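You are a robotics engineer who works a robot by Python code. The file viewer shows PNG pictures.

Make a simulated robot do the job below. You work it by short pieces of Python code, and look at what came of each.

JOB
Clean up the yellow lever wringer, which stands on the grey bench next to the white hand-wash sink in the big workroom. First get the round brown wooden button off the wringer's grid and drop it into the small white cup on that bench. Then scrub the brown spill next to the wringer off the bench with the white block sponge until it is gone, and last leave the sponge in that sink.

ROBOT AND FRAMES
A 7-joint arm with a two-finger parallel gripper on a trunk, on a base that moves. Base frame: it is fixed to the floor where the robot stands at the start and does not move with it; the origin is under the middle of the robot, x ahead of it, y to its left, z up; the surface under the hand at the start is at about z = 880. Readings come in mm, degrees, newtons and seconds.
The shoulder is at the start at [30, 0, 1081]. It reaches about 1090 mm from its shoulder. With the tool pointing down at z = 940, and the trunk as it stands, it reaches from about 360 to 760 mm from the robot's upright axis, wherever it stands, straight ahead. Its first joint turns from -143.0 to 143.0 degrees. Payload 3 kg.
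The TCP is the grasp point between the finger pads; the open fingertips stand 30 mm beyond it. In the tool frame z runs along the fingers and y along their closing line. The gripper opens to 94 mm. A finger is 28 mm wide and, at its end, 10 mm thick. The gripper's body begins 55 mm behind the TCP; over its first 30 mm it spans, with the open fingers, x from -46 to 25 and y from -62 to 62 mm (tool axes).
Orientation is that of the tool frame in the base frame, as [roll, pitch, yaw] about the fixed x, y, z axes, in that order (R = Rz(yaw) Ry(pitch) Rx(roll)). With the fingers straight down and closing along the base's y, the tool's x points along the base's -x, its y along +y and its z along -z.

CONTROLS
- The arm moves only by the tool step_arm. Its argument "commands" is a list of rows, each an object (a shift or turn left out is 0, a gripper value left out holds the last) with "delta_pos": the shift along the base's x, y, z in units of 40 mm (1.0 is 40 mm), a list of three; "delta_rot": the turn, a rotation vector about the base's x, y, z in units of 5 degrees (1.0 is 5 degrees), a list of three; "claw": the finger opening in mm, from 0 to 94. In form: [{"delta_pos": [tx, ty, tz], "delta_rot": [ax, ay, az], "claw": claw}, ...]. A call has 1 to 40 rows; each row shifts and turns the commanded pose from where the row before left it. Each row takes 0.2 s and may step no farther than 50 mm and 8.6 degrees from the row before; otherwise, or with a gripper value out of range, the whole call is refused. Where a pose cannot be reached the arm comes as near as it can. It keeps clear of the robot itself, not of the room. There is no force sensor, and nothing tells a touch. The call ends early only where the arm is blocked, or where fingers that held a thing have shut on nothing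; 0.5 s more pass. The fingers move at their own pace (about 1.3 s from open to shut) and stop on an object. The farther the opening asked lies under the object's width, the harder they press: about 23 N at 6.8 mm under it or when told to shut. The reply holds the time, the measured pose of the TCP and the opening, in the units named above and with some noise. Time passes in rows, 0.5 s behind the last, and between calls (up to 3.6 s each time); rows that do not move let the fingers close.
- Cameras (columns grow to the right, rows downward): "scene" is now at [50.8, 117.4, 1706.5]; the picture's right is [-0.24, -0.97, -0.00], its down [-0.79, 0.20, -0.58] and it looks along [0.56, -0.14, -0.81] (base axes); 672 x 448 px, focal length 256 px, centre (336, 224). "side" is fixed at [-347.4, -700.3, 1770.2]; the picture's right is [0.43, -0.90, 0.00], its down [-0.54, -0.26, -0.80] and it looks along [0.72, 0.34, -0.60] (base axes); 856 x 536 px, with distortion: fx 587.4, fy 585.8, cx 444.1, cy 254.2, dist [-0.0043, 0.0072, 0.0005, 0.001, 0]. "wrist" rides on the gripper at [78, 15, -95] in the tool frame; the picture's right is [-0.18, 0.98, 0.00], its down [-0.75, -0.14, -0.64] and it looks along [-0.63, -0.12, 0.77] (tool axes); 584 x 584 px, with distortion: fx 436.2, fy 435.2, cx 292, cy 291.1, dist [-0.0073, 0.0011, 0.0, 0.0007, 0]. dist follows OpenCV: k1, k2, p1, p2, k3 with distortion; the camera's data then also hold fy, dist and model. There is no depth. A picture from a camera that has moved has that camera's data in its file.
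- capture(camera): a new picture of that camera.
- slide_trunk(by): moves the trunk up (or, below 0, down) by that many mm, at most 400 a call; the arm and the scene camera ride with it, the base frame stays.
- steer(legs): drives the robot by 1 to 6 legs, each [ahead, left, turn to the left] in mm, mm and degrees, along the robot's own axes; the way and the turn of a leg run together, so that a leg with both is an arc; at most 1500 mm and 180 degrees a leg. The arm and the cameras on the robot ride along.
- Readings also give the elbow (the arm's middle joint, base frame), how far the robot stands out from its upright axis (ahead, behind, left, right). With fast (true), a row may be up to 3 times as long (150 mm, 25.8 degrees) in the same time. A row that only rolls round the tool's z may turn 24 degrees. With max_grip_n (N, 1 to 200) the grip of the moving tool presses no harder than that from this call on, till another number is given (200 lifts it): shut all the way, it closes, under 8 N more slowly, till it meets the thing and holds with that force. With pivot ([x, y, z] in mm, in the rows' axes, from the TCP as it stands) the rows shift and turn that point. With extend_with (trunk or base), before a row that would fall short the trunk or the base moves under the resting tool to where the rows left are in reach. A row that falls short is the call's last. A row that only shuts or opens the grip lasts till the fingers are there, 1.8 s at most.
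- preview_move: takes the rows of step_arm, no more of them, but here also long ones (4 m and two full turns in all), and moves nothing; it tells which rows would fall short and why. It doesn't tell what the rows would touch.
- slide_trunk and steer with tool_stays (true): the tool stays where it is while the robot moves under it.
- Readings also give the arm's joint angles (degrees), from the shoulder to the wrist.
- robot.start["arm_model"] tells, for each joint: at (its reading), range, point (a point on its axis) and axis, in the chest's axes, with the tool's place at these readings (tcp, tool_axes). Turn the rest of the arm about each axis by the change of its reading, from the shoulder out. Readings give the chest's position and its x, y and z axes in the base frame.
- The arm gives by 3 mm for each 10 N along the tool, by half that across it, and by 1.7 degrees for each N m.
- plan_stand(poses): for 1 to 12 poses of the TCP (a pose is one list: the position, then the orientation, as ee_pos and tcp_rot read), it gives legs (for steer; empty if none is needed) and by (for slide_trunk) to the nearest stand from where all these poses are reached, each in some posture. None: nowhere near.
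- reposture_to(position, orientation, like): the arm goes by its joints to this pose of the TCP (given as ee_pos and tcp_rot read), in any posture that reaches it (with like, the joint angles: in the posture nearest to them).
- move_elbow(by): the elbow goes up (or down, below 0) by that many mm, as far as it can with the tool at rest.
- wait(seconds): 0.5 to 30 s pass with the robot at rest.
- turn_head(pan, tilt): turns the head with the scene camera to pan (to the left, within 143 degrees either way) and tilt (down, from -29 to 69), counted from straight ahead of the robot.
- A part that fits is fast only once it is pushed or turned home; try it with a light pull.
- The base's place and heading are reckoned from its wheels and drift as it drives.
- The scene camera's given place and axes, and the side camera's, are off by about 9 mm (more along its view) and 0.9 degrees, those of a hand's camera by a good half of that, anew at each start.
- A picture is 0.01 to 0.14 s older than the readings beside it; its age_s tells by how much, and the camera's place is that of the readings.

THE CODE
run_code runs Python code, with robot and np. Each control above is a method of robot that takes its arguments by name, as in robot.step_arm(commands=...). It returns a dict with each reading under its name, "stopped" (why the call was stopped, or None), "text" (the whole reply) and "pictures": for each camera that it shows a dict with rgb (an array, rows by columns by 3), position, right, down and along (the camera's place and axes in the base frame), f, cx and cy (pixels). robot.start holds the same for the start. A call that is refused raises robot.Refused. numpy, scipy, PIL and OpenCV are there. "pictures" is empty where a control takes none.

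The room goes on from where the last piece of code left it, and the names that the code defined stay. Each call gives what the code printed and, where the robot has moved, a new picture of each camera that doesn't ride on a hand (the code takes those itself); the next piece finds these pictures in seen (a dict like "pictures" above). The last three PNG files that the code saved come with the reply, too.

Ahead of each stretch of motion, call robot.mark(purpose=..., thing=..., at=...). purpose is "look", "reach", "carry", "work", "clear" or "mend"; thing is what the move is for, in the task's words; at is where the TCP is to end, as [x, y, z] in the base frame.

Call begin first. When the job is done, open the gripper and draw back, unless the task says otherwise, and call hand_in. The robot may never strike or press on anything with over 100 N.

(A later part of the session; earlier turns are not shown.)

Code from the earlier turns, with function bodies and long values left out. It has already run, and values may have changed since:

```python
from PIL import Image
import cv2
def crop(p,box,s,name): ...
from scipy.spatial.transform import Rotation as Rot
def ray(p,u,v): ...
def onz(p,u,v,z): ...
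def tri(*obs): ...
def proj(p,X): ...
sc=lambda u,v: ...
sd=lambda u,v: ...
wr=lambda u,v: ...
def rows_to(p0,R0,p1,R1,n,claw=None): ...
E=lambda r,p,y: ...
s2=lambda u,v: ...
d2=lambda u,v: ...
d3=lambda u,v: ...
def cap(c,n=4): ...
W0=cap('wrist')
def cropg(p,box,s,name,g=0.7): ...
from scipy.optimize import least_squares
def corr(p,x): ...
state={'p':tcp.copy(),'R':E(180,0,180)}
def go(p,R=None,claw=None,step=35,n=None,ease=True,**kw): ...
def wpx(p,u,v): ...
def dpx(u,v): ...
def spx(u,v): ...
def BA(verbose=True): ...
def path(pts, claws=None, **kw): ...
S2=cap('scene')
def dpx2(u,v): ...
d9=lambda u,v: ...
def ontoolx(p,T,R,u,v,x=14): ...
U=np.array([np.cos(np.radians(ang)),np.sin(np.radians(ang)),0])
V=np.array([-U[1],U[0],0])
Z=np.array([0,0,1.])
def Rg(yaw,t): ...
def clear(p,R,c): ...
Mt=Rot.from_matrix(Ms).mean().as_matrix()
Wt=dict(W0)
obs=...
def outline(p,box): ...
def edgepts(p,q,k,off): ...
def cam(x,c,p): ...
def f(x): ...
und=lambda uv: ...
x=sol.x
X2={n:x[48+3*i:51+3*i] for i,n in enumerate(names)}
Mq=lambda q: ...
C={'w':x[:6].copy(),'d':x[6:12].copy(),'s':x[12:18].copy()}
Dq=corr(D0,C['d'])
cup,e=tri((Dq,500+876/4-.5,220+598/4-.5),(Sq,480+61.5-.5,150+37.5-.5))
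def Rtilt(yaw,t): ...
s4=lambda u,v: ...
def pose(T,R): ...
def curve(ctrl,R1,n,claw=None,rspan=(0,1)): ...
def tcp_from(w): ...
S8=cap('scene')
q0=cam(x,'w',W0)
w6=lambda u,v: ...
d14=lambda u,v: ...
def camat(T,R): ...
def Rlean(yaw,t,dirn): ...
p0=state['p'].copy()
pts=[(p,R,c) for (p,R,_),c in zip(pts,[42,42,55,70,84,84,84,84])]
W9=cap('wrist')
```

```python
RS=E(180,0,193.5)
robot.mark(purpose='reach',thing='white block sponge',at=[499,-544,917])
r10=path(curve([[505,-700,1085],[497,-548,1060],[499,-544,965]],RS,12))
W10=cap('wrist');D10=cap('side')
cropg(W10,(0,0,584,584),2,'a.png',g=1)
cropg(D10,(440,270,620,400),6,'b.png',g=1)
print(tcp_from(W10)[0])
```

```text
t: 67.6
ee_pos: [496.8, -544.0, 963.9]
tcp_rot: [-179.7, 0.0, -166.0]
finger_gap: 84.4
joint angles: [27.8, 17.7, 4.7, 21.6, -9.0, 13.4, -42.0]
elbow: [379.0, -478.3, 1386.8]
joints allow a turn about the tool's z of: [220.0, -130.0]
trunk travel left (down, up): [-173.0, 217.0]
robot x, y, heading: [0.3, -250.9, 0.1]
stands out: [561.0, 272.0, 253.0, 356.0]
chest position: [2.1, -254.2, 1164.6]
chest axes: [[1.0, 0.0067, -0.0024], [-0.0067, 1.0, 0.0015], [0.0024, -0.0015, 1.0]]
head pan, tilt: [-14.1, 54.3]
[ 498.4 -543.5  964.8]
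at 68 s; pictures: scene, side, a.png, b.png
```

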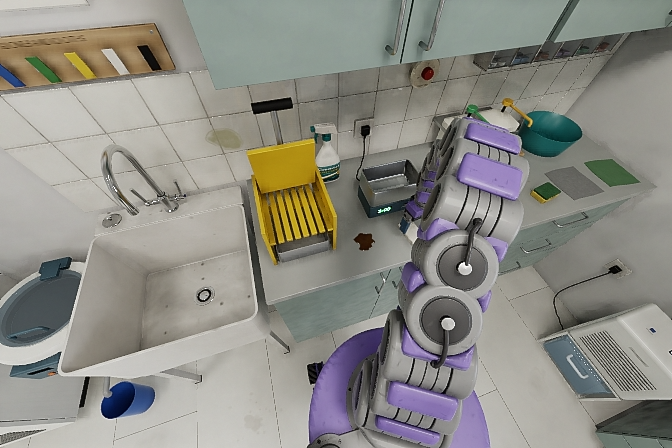

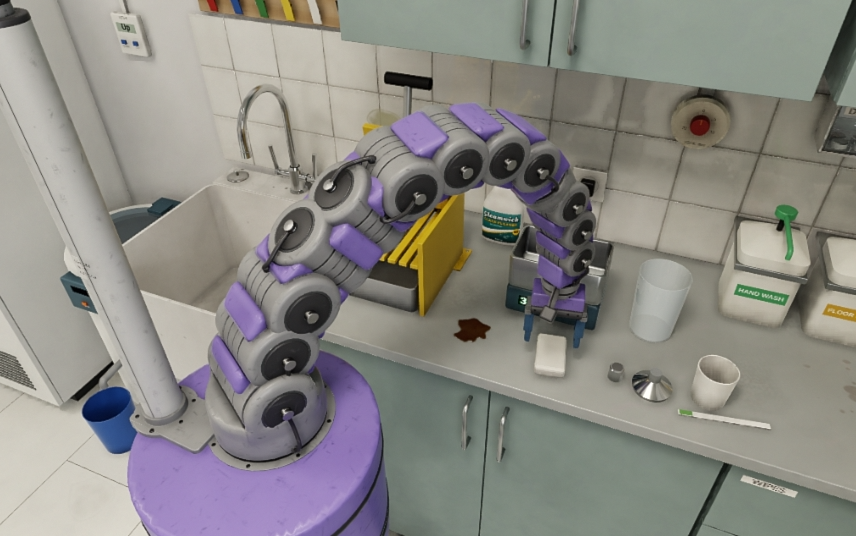

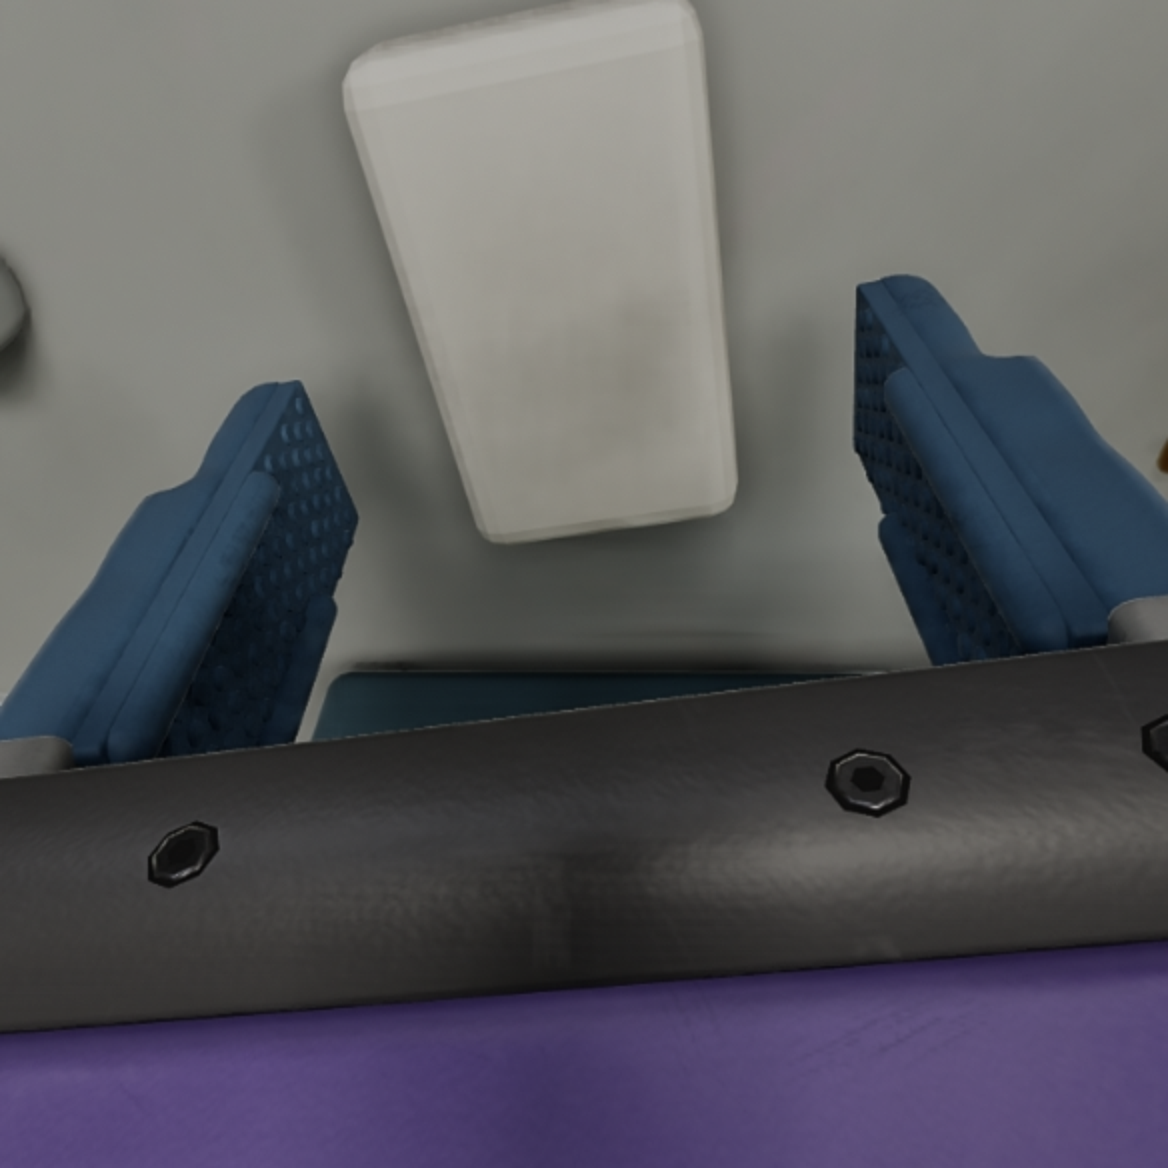

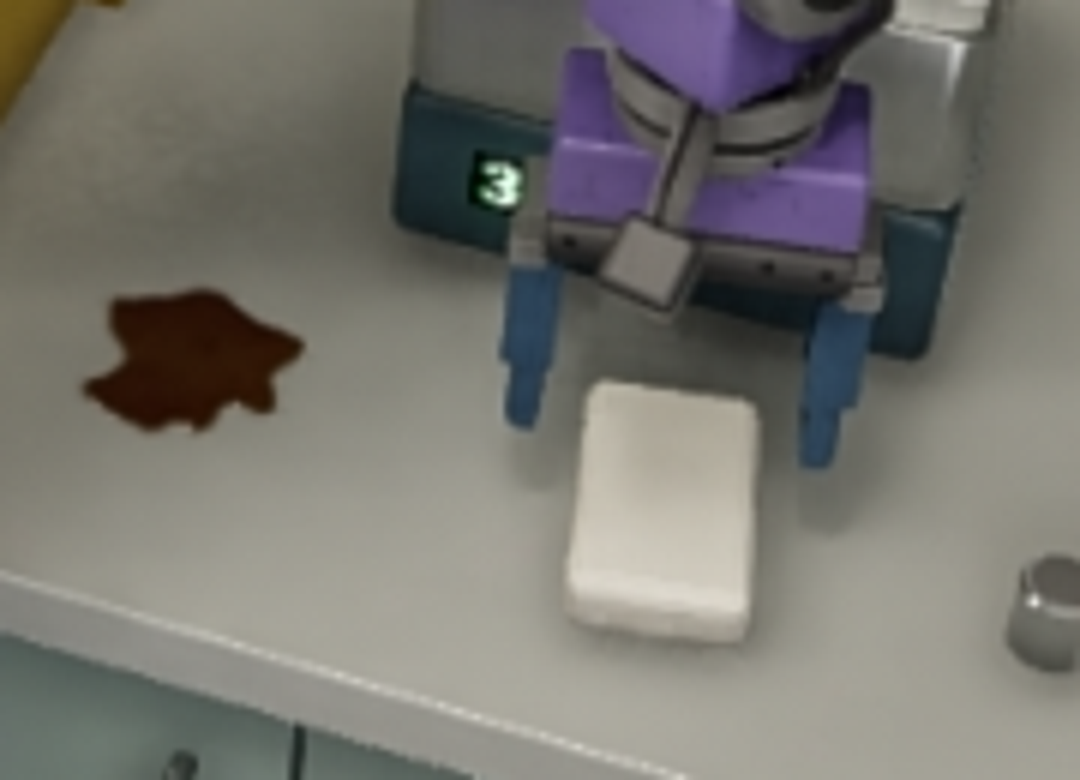

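```python
q10=corr(W10,C['w'])
sil=[(q10,[(u/2-.5,v/2-.5) for u,v in[(343,100),(404,310),(474,518),(498,543),(620,529),(724,513),(737,485),(721,250),(702,30),(380,43),(470,22),(352,62)]]),
(q0,[w6(u,v)[1:] for u,v in[(117,255),(160,195),(280,128),(415,68),(465,95),(620,338),(768,570),(748,632),(620,692),(495,740),(325,555),(220,415)]]),
(Dq,[d14(u,v)[1:] for u,v in[(285,185),(450,208),(620,232),(650,290),(640,500),(630,750),(590,800),(400,783),(230,755),(198,700),(222,450),(250,220)]])]
sph=np.array([[np.cos(a)*np.cos(b),np.sin(a)*np.cos(b),np.sin(b)] for a in np.linspace(0,np.pi/2,4) for b in np.linspace(0,np.pi/2,4)])
from scipy.spatial import ConvexHull
def fs(x):
    cx,cy,th,L,Wd,z0,z1,r=x;h=np.array([L/2,Wd/2,(z1-z0)/2])-r
    Pp=np.concatenate([(h+r*sph)*[a,b,c] for a in(1,-1) for b in(1,-1) for c in(1,-1)]);Pp=Rot.from_euler('z',th,degrees=True).apply(Pp)+[cx,cy,(z0+z1)/2]
    res=[]
    for q,uv in sil:
        H=ConvexHull(np.array([proj(q,p) for p in Pp])).equations;res+=list((np.array(uv)@H[:,:2].T+H[:,2]).max(1))
    return res
s=least_squares(fs,[499,-544,13.5,96,58,880,905,5],diff_step=1e-4);print(s.x,np.std(s.fun));SP=s.x
a=W0['rgb'].astype(float);m=((a[...,0]-a[...,2]>25)&(a[...,1]<.7*a[...,0])).astype(np.uint8);m[:,400:]=0;m[200:]=0
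c=max(cv2.findContours(m,cv2.RETR_EXTERNAL,cv2.CHAIN_APPROX_NONE)[0],key=cv2.contourArea)[:,0]
SPILL=np.array([onz(q0,u,v,879) for u,v in c]);print(SPILL.min(0),SPILL.max(0),SPILL.mean(0))
print('U',(SPILL@U).min(),(SPILL@U).max(),'V',(SPILL@V).min(),(SPILL@V).max(),'wringer',X2['frb']@U,X2['frb']@V)
b=onz(q0,298,234,879);print('bath corner',b,b@U,b@V,'edge U',np.array([392.9,-477.4,880])@U)
```

```text
[ 499.6 -546.4   14.3  100.7   60.9  878.4  902.5    8.1] 0.6495048629467606
[ 471.1 -402.8  879. ] [ 544.7 -330.8  879. ] [ 506.5 -367.9  879. ]
U 443.01492637317557 516.6409703700068 V -438.76513986710177 -368.16434422493194 wringer 481.2852198782171 -291.97860733743704
bath corner [ 605.9 -411.7  879. ] 574.0818328131481 -454.9492191956907 edge U 356.88094279275816
at 68 s; pictures: none, as the robot has not moved
```

```python
GS=np.array([500.2,-546.8,918.5]);p0=state['p'].copy()
robot.mark(purpose='reach',thing='white block sponge',at=GS.tolist())
RS2=Rot.from_euler('x',0.2,degrees=True)*E(180,0,193.8)
r11=path([(p0+(GS-p0)*k,RS2,c) for k,c in[(.25,80),(.6,78),(.88,76),(1,76),(1,76)]]+[(GS,RS2,0)],max_grip_n=40)
W11=cap('wrist');D11=cap('side')
cropg(W11,(0,0,584,584),1.5,'a.png',g=1)
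cropg(D11,(440,270,620,400),6,'b.png',g=1)
print(tcp_from(W11)[0],tcp_from(W11)[1].as_euler('xyz',degrees=True))
```

```text
t: 71.5
ee_pos: [498.4, -546.6, 917.3]
tcp_rot: [179.6, -0.2, -166.2]
finger_gap: 19.3
joint angles: [27.3, 19.8, 5.5, 21.0, -9.0, 12.3, -43.0]
elbow: [391.3, -489.0, 1346.2]
joints allow a turn about the tool's z of: [220.0, -130.0]
trunk travel left (down, up): [-173.0, 217.0]
robot x, y, heading: [0.3, -250.9, 0.1]
stands out: [563.0, 272.0, 253.0, 361.0]
chest position: [2.0, -254.1, 1164.6]
chest axes: [[1.0, 0.0067, -0.0023], [-0.0067, 1.0, 0.0015], [0.0023, -0.0015, 1.0]]
head pan, tilt: [-14.1, 54.3]
[ 499.2 -548.   919.1] [ 179.7   -0.1 -166.1]
at 72 s; pictures: scene, side, a.png, b.png
```

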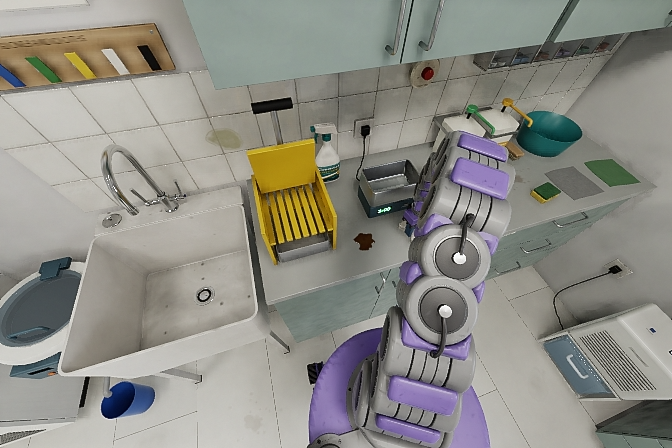

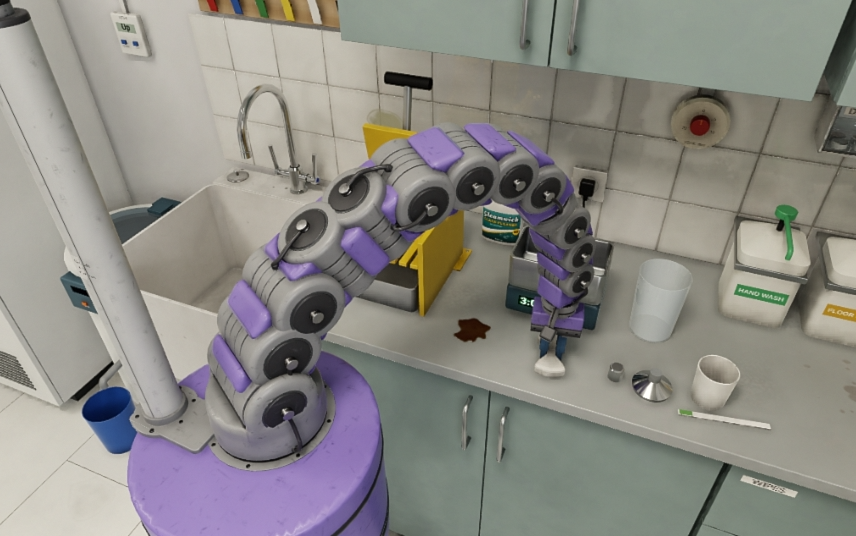

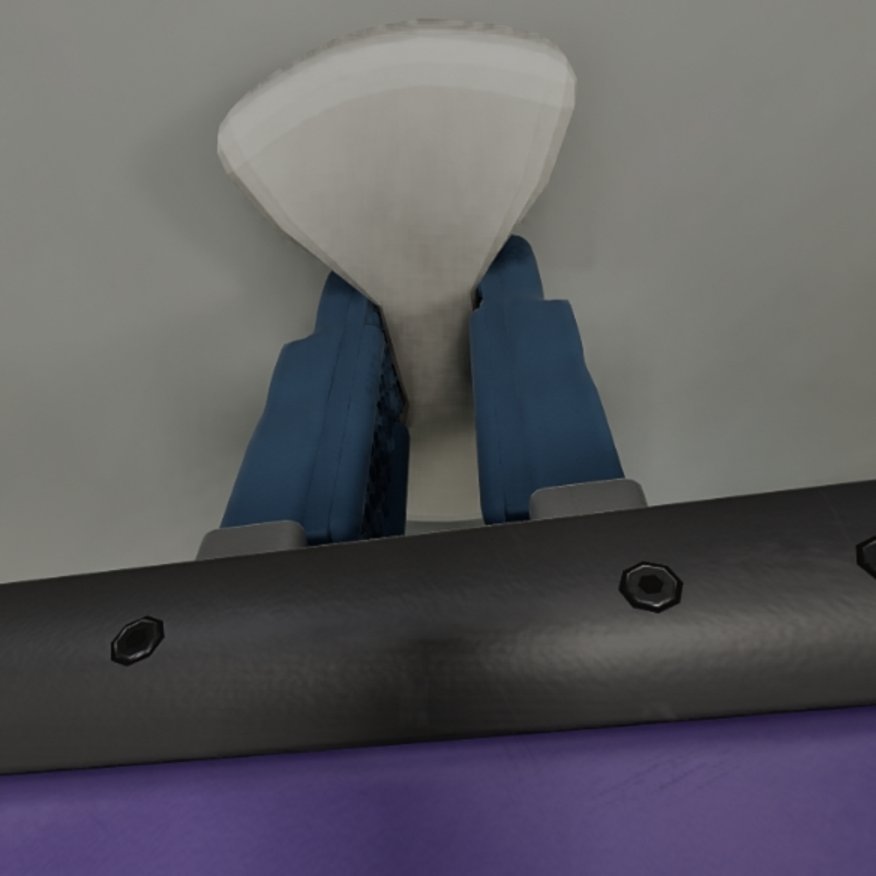

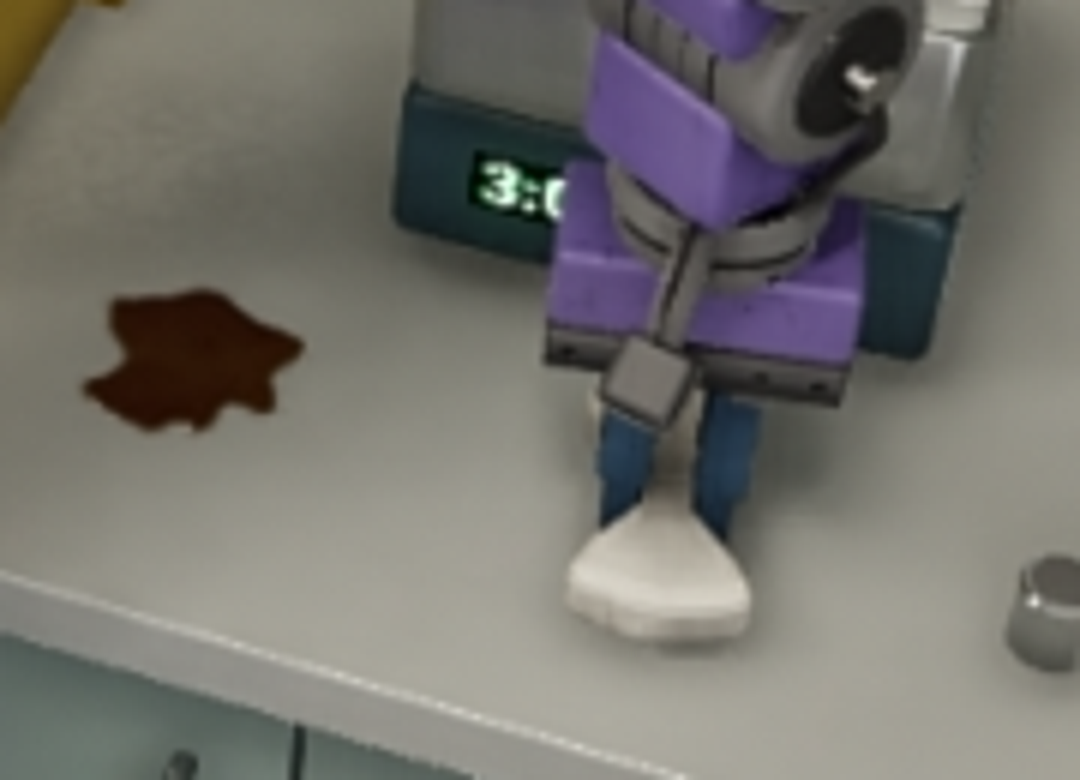

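```python
uv=lambda u,v,z:u*U+v*V+z*Z
RW=Rot.from_euler('x',0.0,degrees=True)*E(180,0,184)
zp=913.5
st=uv(452,-432,zp)
robot.mark(purpose='carry',thing='white block sponge',at=st.tolist())
r12=path(curve([GS+[0,0,45],st+[0,0,55],st],RW,8,rspan=(.15,.85)))
print(tcp_from(cap('wrist',1))[0])
robot.mark(purpose='work',thing='brown spill',at=uv(452,-376,zp).tolist())
pts=[(uv(480-28*np.cos(2*np.pi*i/6),-432+56*i/36,zp),RW,None) for i in range(1,37)]
r13=path(pts)
W13=cap('wrist');D13=cap('side');S13=cap('scene')
cropg(W13,(0,0,584,584),1.5,'a.png',g=1)
cropg(D13,(400,260,580,390),6,'b.png',g=1)
print(tcp_from(W13)[0],tcp_from(W13)[1].as_euler('xyz',degrees=True))
```

```text
t: 74.3
ee_pos: [482.9, -398.1, 916.1]
tcp_rot: [-179.8, 0.0, -175.7]
finger_gap: 19.4
joint angles: [18.4, 17.1, -0.3, 26.9, 0.5, 7.0, -22.4]
elbow: [412.5, -375.4, 1367.5]
joints allow a turn about the tool's z of: [220.0, -180.0]
trunk travel left (down, up): [-173.0, 217.0]
robot x, y, heading: [0.3, -251.0, 0.1]
stands out: [540.0, 272.0, 253.0, 255.0]
chest position: [3.0, -253.2, 1165.6]
chest axes: [[1.0, 0.0067, -0.0021], [-0.0067, 1.0, 0.0005], [0.0021, -0.0005, 1.0]]
head pan, tilt: [-14.1, 54.3]
[ 482.6 -398.6  917.1]
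t: 82.0
ee_pos: [477.1, -341.5, 914.6]
tcp_rot: [-179.9, -0.2, -175.6]
finger_gap: 19.2
joint angles: [12.0, 16.6, -0.6, 28.2, 2.2, 5.9, -17.2]
elbow: [416.4, -326.7, 1368.9]
joints allow a turn about the tool's z of: [220.0, -190.0]
trunk travel left (down, up): [-173.0, 217.0]
robot x, y, heading: [0.4, -250.9, 0.1]
stands out: [532.0, 272.0, 253.0, 255.0]
chest position: [3.3, -252.7, 1165.5]
chest axes: [[1.0, 0.0067, -0.0024], [-0.0067, 1.0, 0.0001], [0.0024, -0.0001, 1.0]]
head pan, tilt: [-14.1, 54.3]
[ 476.6 -341.6  914.8] [-179.9   -0.2 -175.6]
at 83 s; pictures: scene, side, a.png, b.png
```

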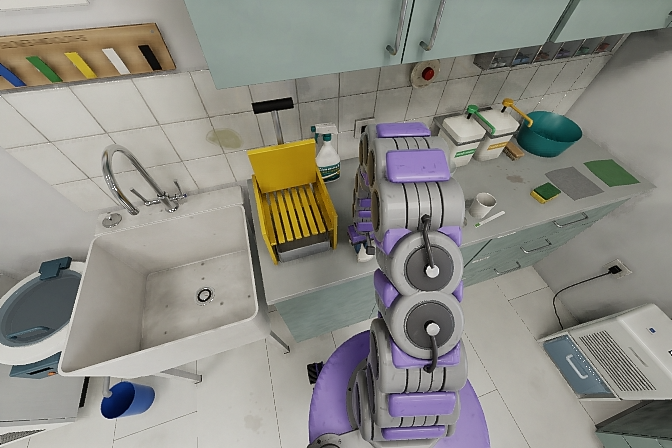

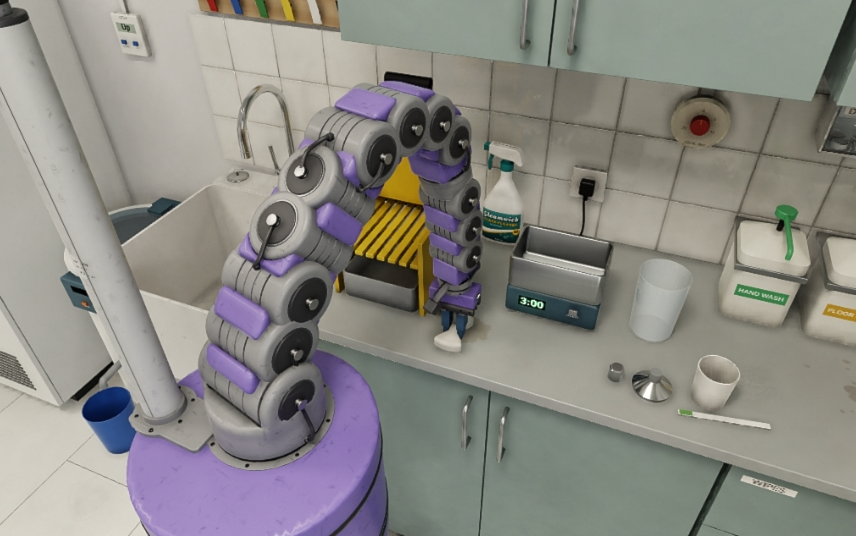

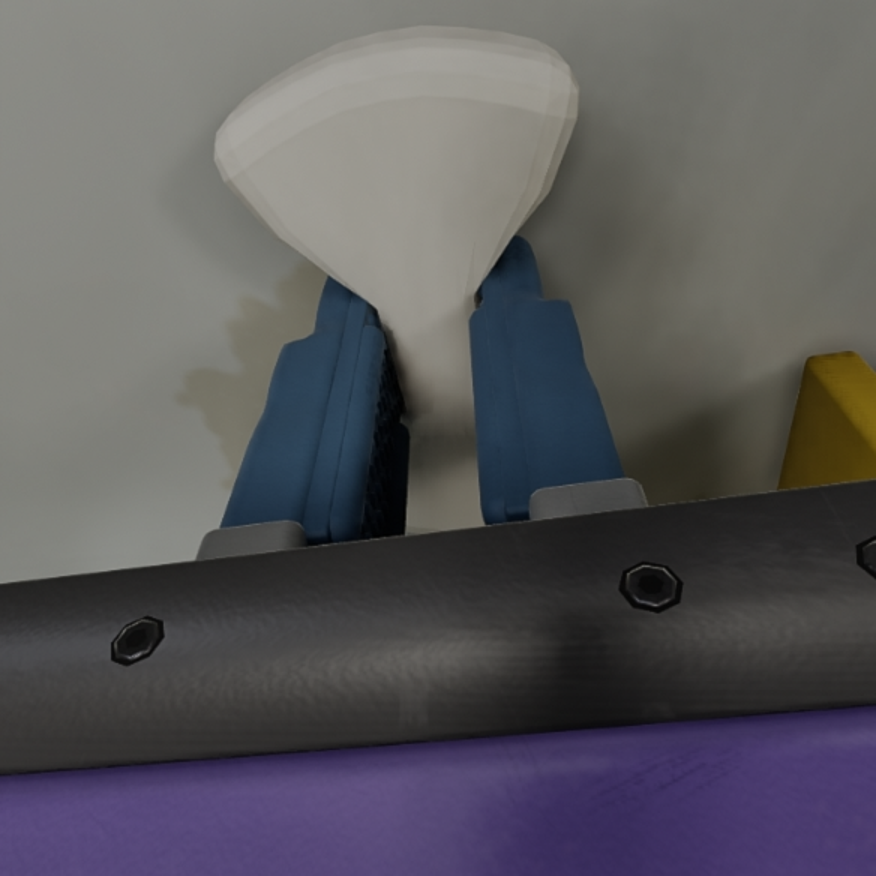

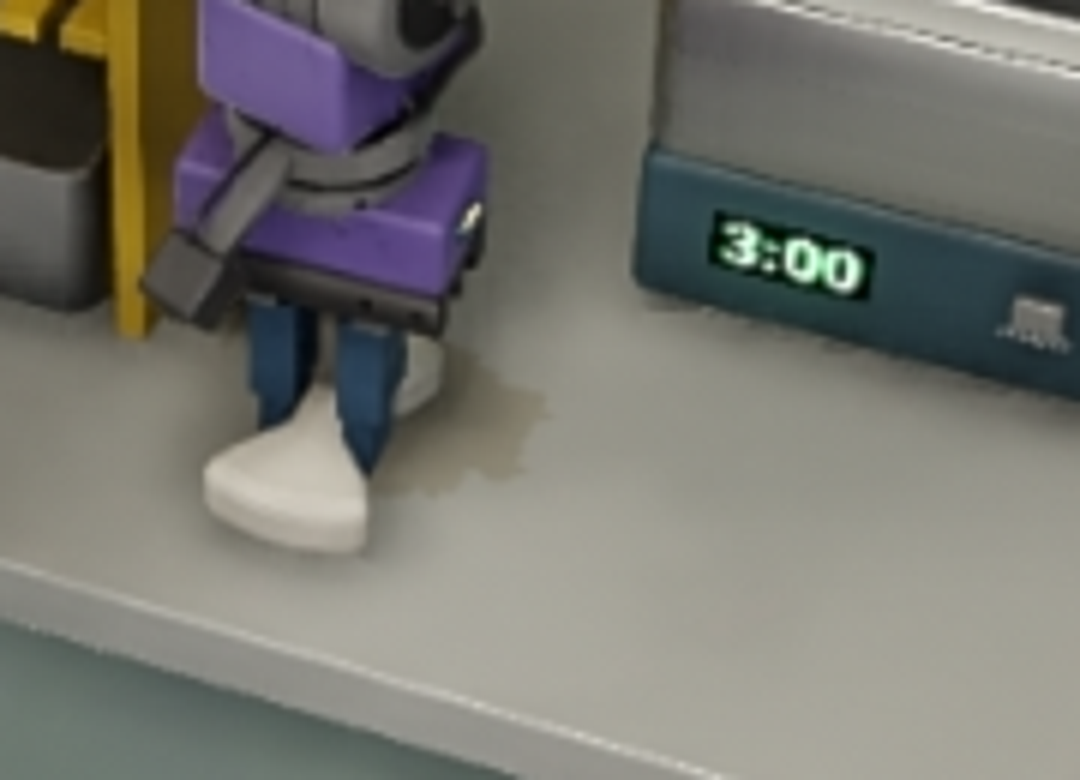

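```python
obs2=obs+[(a,(u/2-.5,v/2-.5)) for a,(u,v) in[((14,-13.5,30),(476,350)),((14,13.5,30),(663,317)),((14,-42.2,30),(300,380)),((14,42.2,30),(856,286)),((-14,-42.2,30),(358,517)),((-14,42.2,30),(854,450))]]
def ft(y):
    q=corr(Wt,y[:6])
    return np.r_[np.concatenate([(proj(q,[a[0]+np.sign(a[0])*y[7],a[1]+np.sign(a[1])*y[6],a[2]])-b)/.5 for a,b in obs2]),y[:3]/5,(y[3:6]-C['w'][3:])/.3,y[6:]/1]
s=least_squares(ft,np.zeros(8));print(s.x,np.std(s.fun));CW2=s.x[:6]
for cw in(C['w'],CW2):
    q=corr(W13,cw);qt=corr(Wt,cw);R=Rot.from_matrix(Mq(q)@Mq(qt).T);T=q['position']-R.apply(qt['position'])
    print('tip z',T[2]-30,[(z,round(np.linalg.norm(onz(q,177/1.5-.5,400/1.5-.5,z)-onz(q,806/1.5-.5,357/1.5-.5,z)),1)) for z in(872,876,880,884)],np.linalg.norm(X2['sp3']-X2['frb']))
cropg(W13,(80,130,280,360),5,'a.png',g=.7)
cropg(D13,(425,305,505,360),13,'b.png',g=.8)
```

```text
[ 0.8  7.3  4.8 -0.1 -0.1 -0.7  0.9 -0.2] 1.064652918167002
tip z 884.3185674929149 [(872, np.float64(158.0)), (876, np.float64(153.3)), (880, np.float64(148.6)), (884, np.float64(144.0))] 147.70843330762352
tip z 884.3185496288436 [(872, np.float64(161.3)), (876, np.float64(156.6)), (880, np.float64(152.0)), (884, np.float64(147.3))] 147.70843330762352
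at 83 s; pictures: a.png, b.png
```

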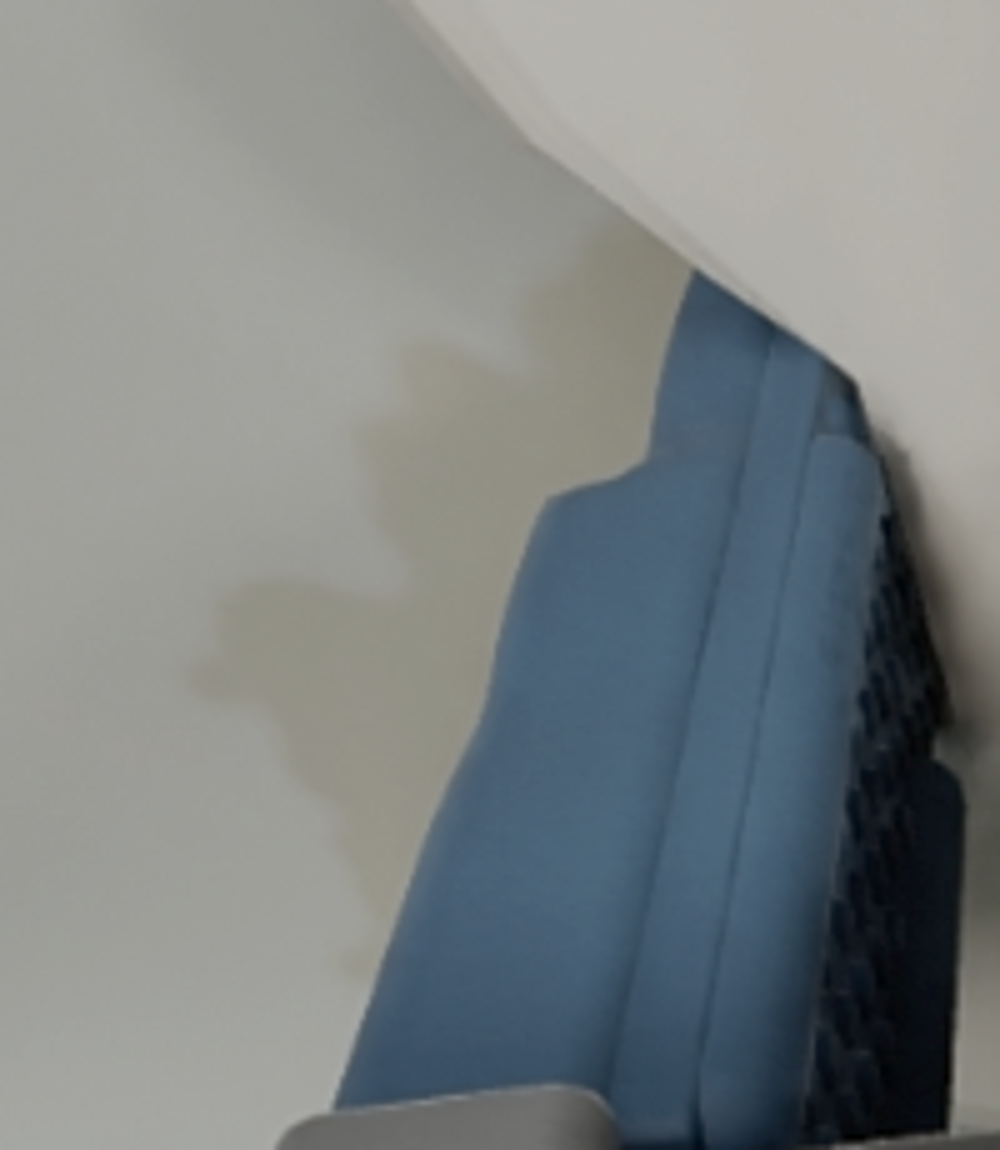

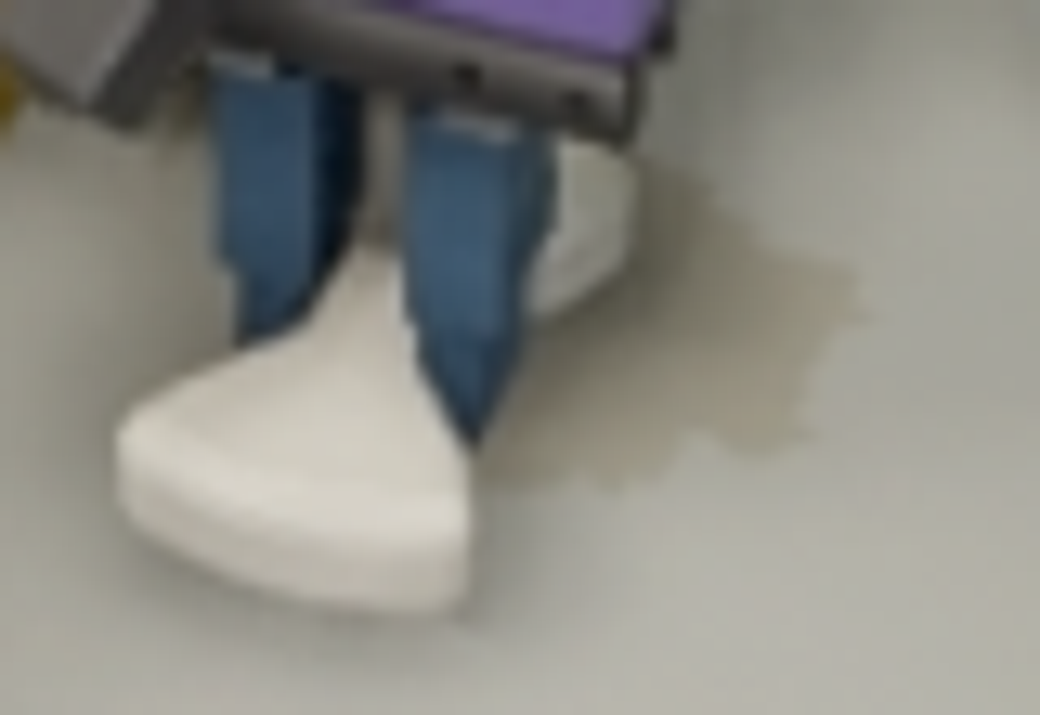

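```python
zp=912
robot.mark(purpose='work',thing='brown spill',at=uv(450,-436,zp).tolist())
pts=[(uv(480-30*np.cos(2*np.pi*i/4),-376-60*i/40,zp),RW,None) for i in range(1,41)]
r14=path(pts)
W14=cap('wrist');D14=cap('side');S14=cap('scene')
cropg(W14,(0,0,584,400),2,'a.png',g=.7)
cropg(D14,(400,260,580,390),6,'b.png',g=1)
print(tcp_from(W14)[0],tcp_from(W14)[1].as_euler('xyz',degrees=True))
```

```text
t: 91.6
ee_pos: [481.5, -402.7, 912.2]
tcp_rot: [-179.9, 0.1, -175.5]
finger_gap: 19.4
joint angles: [18.8, 17.2, 0.1, 26.8, -0.6, 7.0, -22.4]
elbow: [409.7, -378.0, 1363.2]
joints allow a turn about the tool's z of: [220.0, -180.0]
trunk travel left (down, up): [-173.0, 217.0]
robot x, y, heading: [0.4, -250.9, 0.1]
stands out: [539.0, 272.0, 253.0, 255.0]
chest position: [1.3, -252.7, 1164.7]
chest axes: [[1.0, 0.0068, -0.0023], [-0.0068, 1.0, 0.0002], [0.0023, -0.0001, 1.0]]
head pan, tilt: [-14.1, 54.3]
[ 481.7 -403.8  914.1] [-179.8   -0.1 -175.7]
at 93 s; pictures: scene, side, a.png, b.png
```

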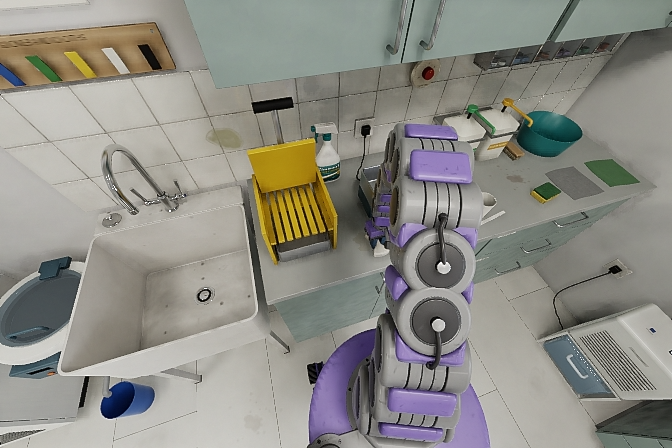

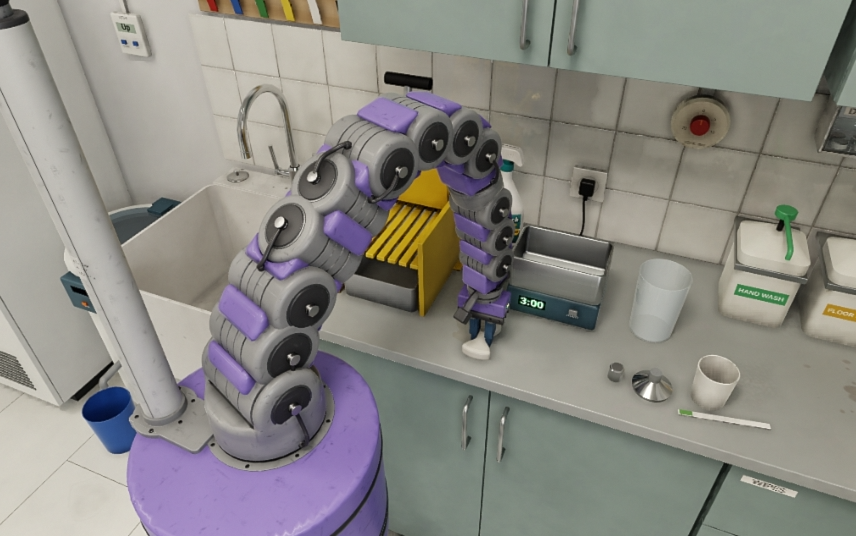

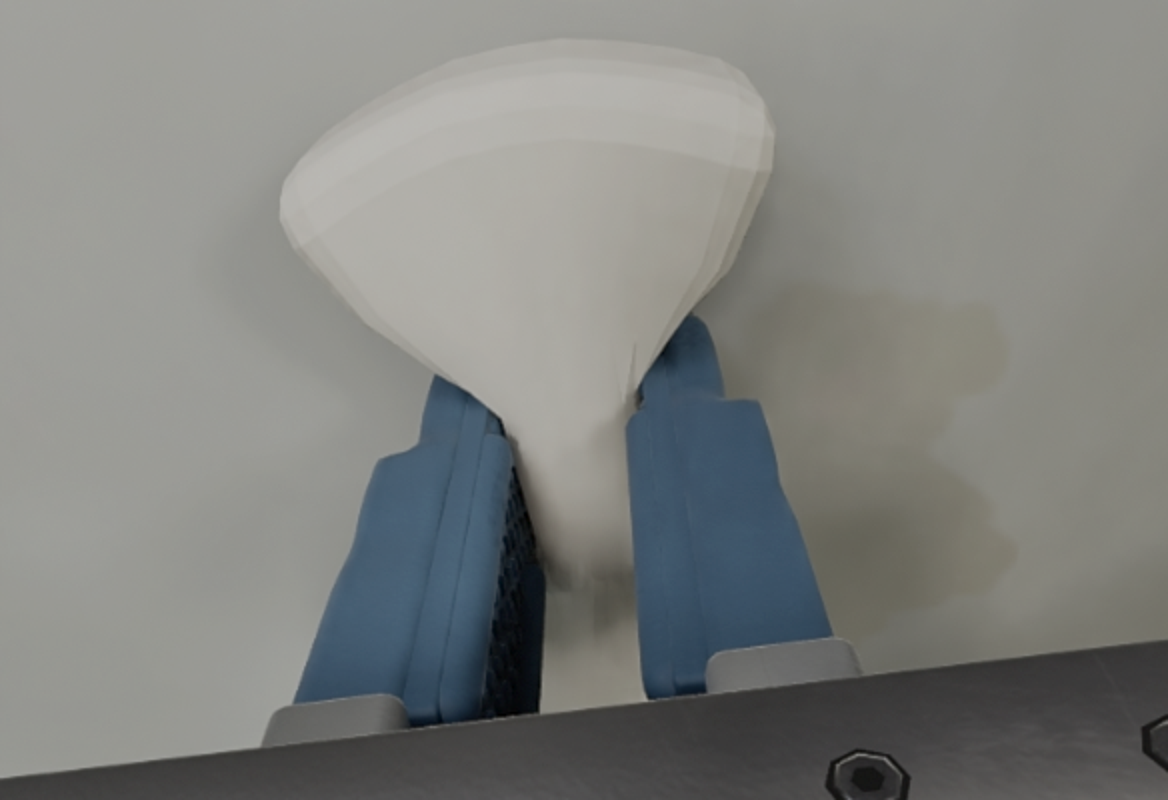

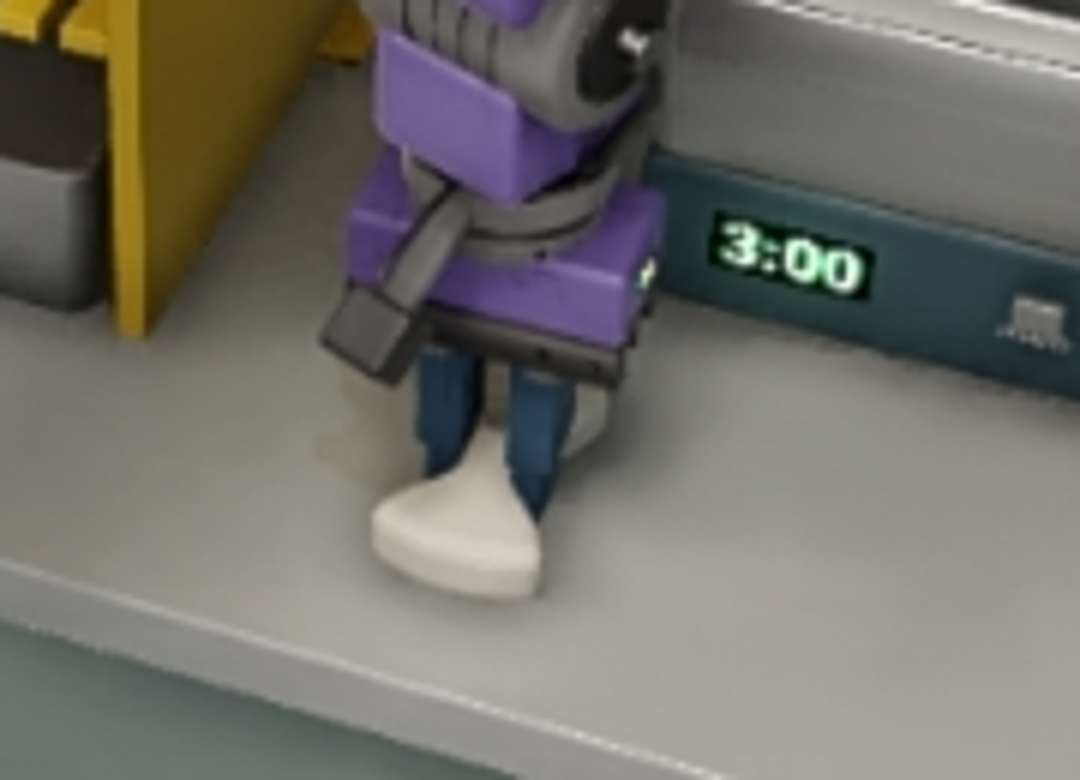

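```python
def ortho(w,cw,z=880,res=.25):
    q=corr(w,cw);us=np.arange(560,400,-res);vs=np.arange(-330,-480,-res)
    Pw=us[:,None,None]*U+vs[None,:,None]*V+z*Z-q['position'];zz=Pw@q['along']
    mx=(q['cx']+q['f']*(Pw@q['right'])/zz).astype(np.float32);my=(q['cy']+q.get('fy',q['f'])*(Pw@q['down'])/zz).astype(np.float32)
    return cv2.remap(w['rgb'].astype(np.float32),mx,my,cv2.INTER_LINEAR)
def film(lst,name):
    top=[];bot=[]
    for w,c in lst:
        o=ortho(w,C[c]);top.append(np.clip(o*1.3,0,255).astype(np.uint8))
        o=cv2.GaussianBlur(o,(0,0),3);r=1-(o[...,2]+1)/(o[...,0]+1)
        bot.append(cv2.applyColorMap(np.clip(r/.3*255,0,255).astype(np.uint8),cv2.COLORMAP_TURBO)[...,::-1])
    Image.fromarray(np.vstack([np.hstack(top),np.hstack(bot)])).save(name)
film([(W0,'w'),(W13,'w'),(W14,'w')],'a.png')
def col(w,u,v):
    c=w['rgb'][v-3:v+4,u-3:u+4].reshape(-1,3).mean(0);return c,round(1-c[2]/c[0],3)
print(col(W13,160,265),col(W13,170,215),col(W13,120,290),col(W13,130,220))
print(col(W14,470,172),col(W14,440,210),col(W14,530,172),col(W14,510,215))
for n,r in[('r10',r10),('r11',r11),('r12',r12),('r13',r13),('r14',r14)]:print(n,r['ee_pos'],r['chest axes'][0])
Image.fromarray(np.hstack([cv2.resize((255*(w['rgb'][0:360,130:400]/255.)**.6).astype(np.uint8),None,fx=2.2,fy=2.2,interpolation=cv2.INTER_CUBIC) for w in(W11,W13,W14)])).save('b.png')
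```

```text
(array([116.8, 114.6, 102.3]), np.float64(0.124)) (array([118.4, 115.9, 103.2]), np.float64(0.129)) (array([127.6, 128.3, 122.2]), np.float64(0.043)) (array([133.1, 133.6, 127.9]), np.float64(0.04))
(array([107.4, 104.7,  93.1]), np.float64(0.133)) (array([98.7, 96.3, 85.1]), np.float64(0.138)) (array([106.8, 105.9,  98.1]), np.float64(0.081)) (array([104.4, 104. ,  96.2]), np.float64(0.079))
r10 [496.8, -544.0, 963.9] [1.0, 0.0067, -0.0024]
r11 [498.4, -546.6, 917.3] [1.0, 0.0067, -0.0023]
r12 [482.9, -398.1, 916.1] [1.0, 0.0067, -0.0021]
r13 [477.1, -341.5, 914.6] [1.0, 0.0067, -0.0024]
r14 [481.5, -402.7, 912.2] [1.0, 0.0068, -0.0023]
at 93 s; pictures: a.png, b.png
```

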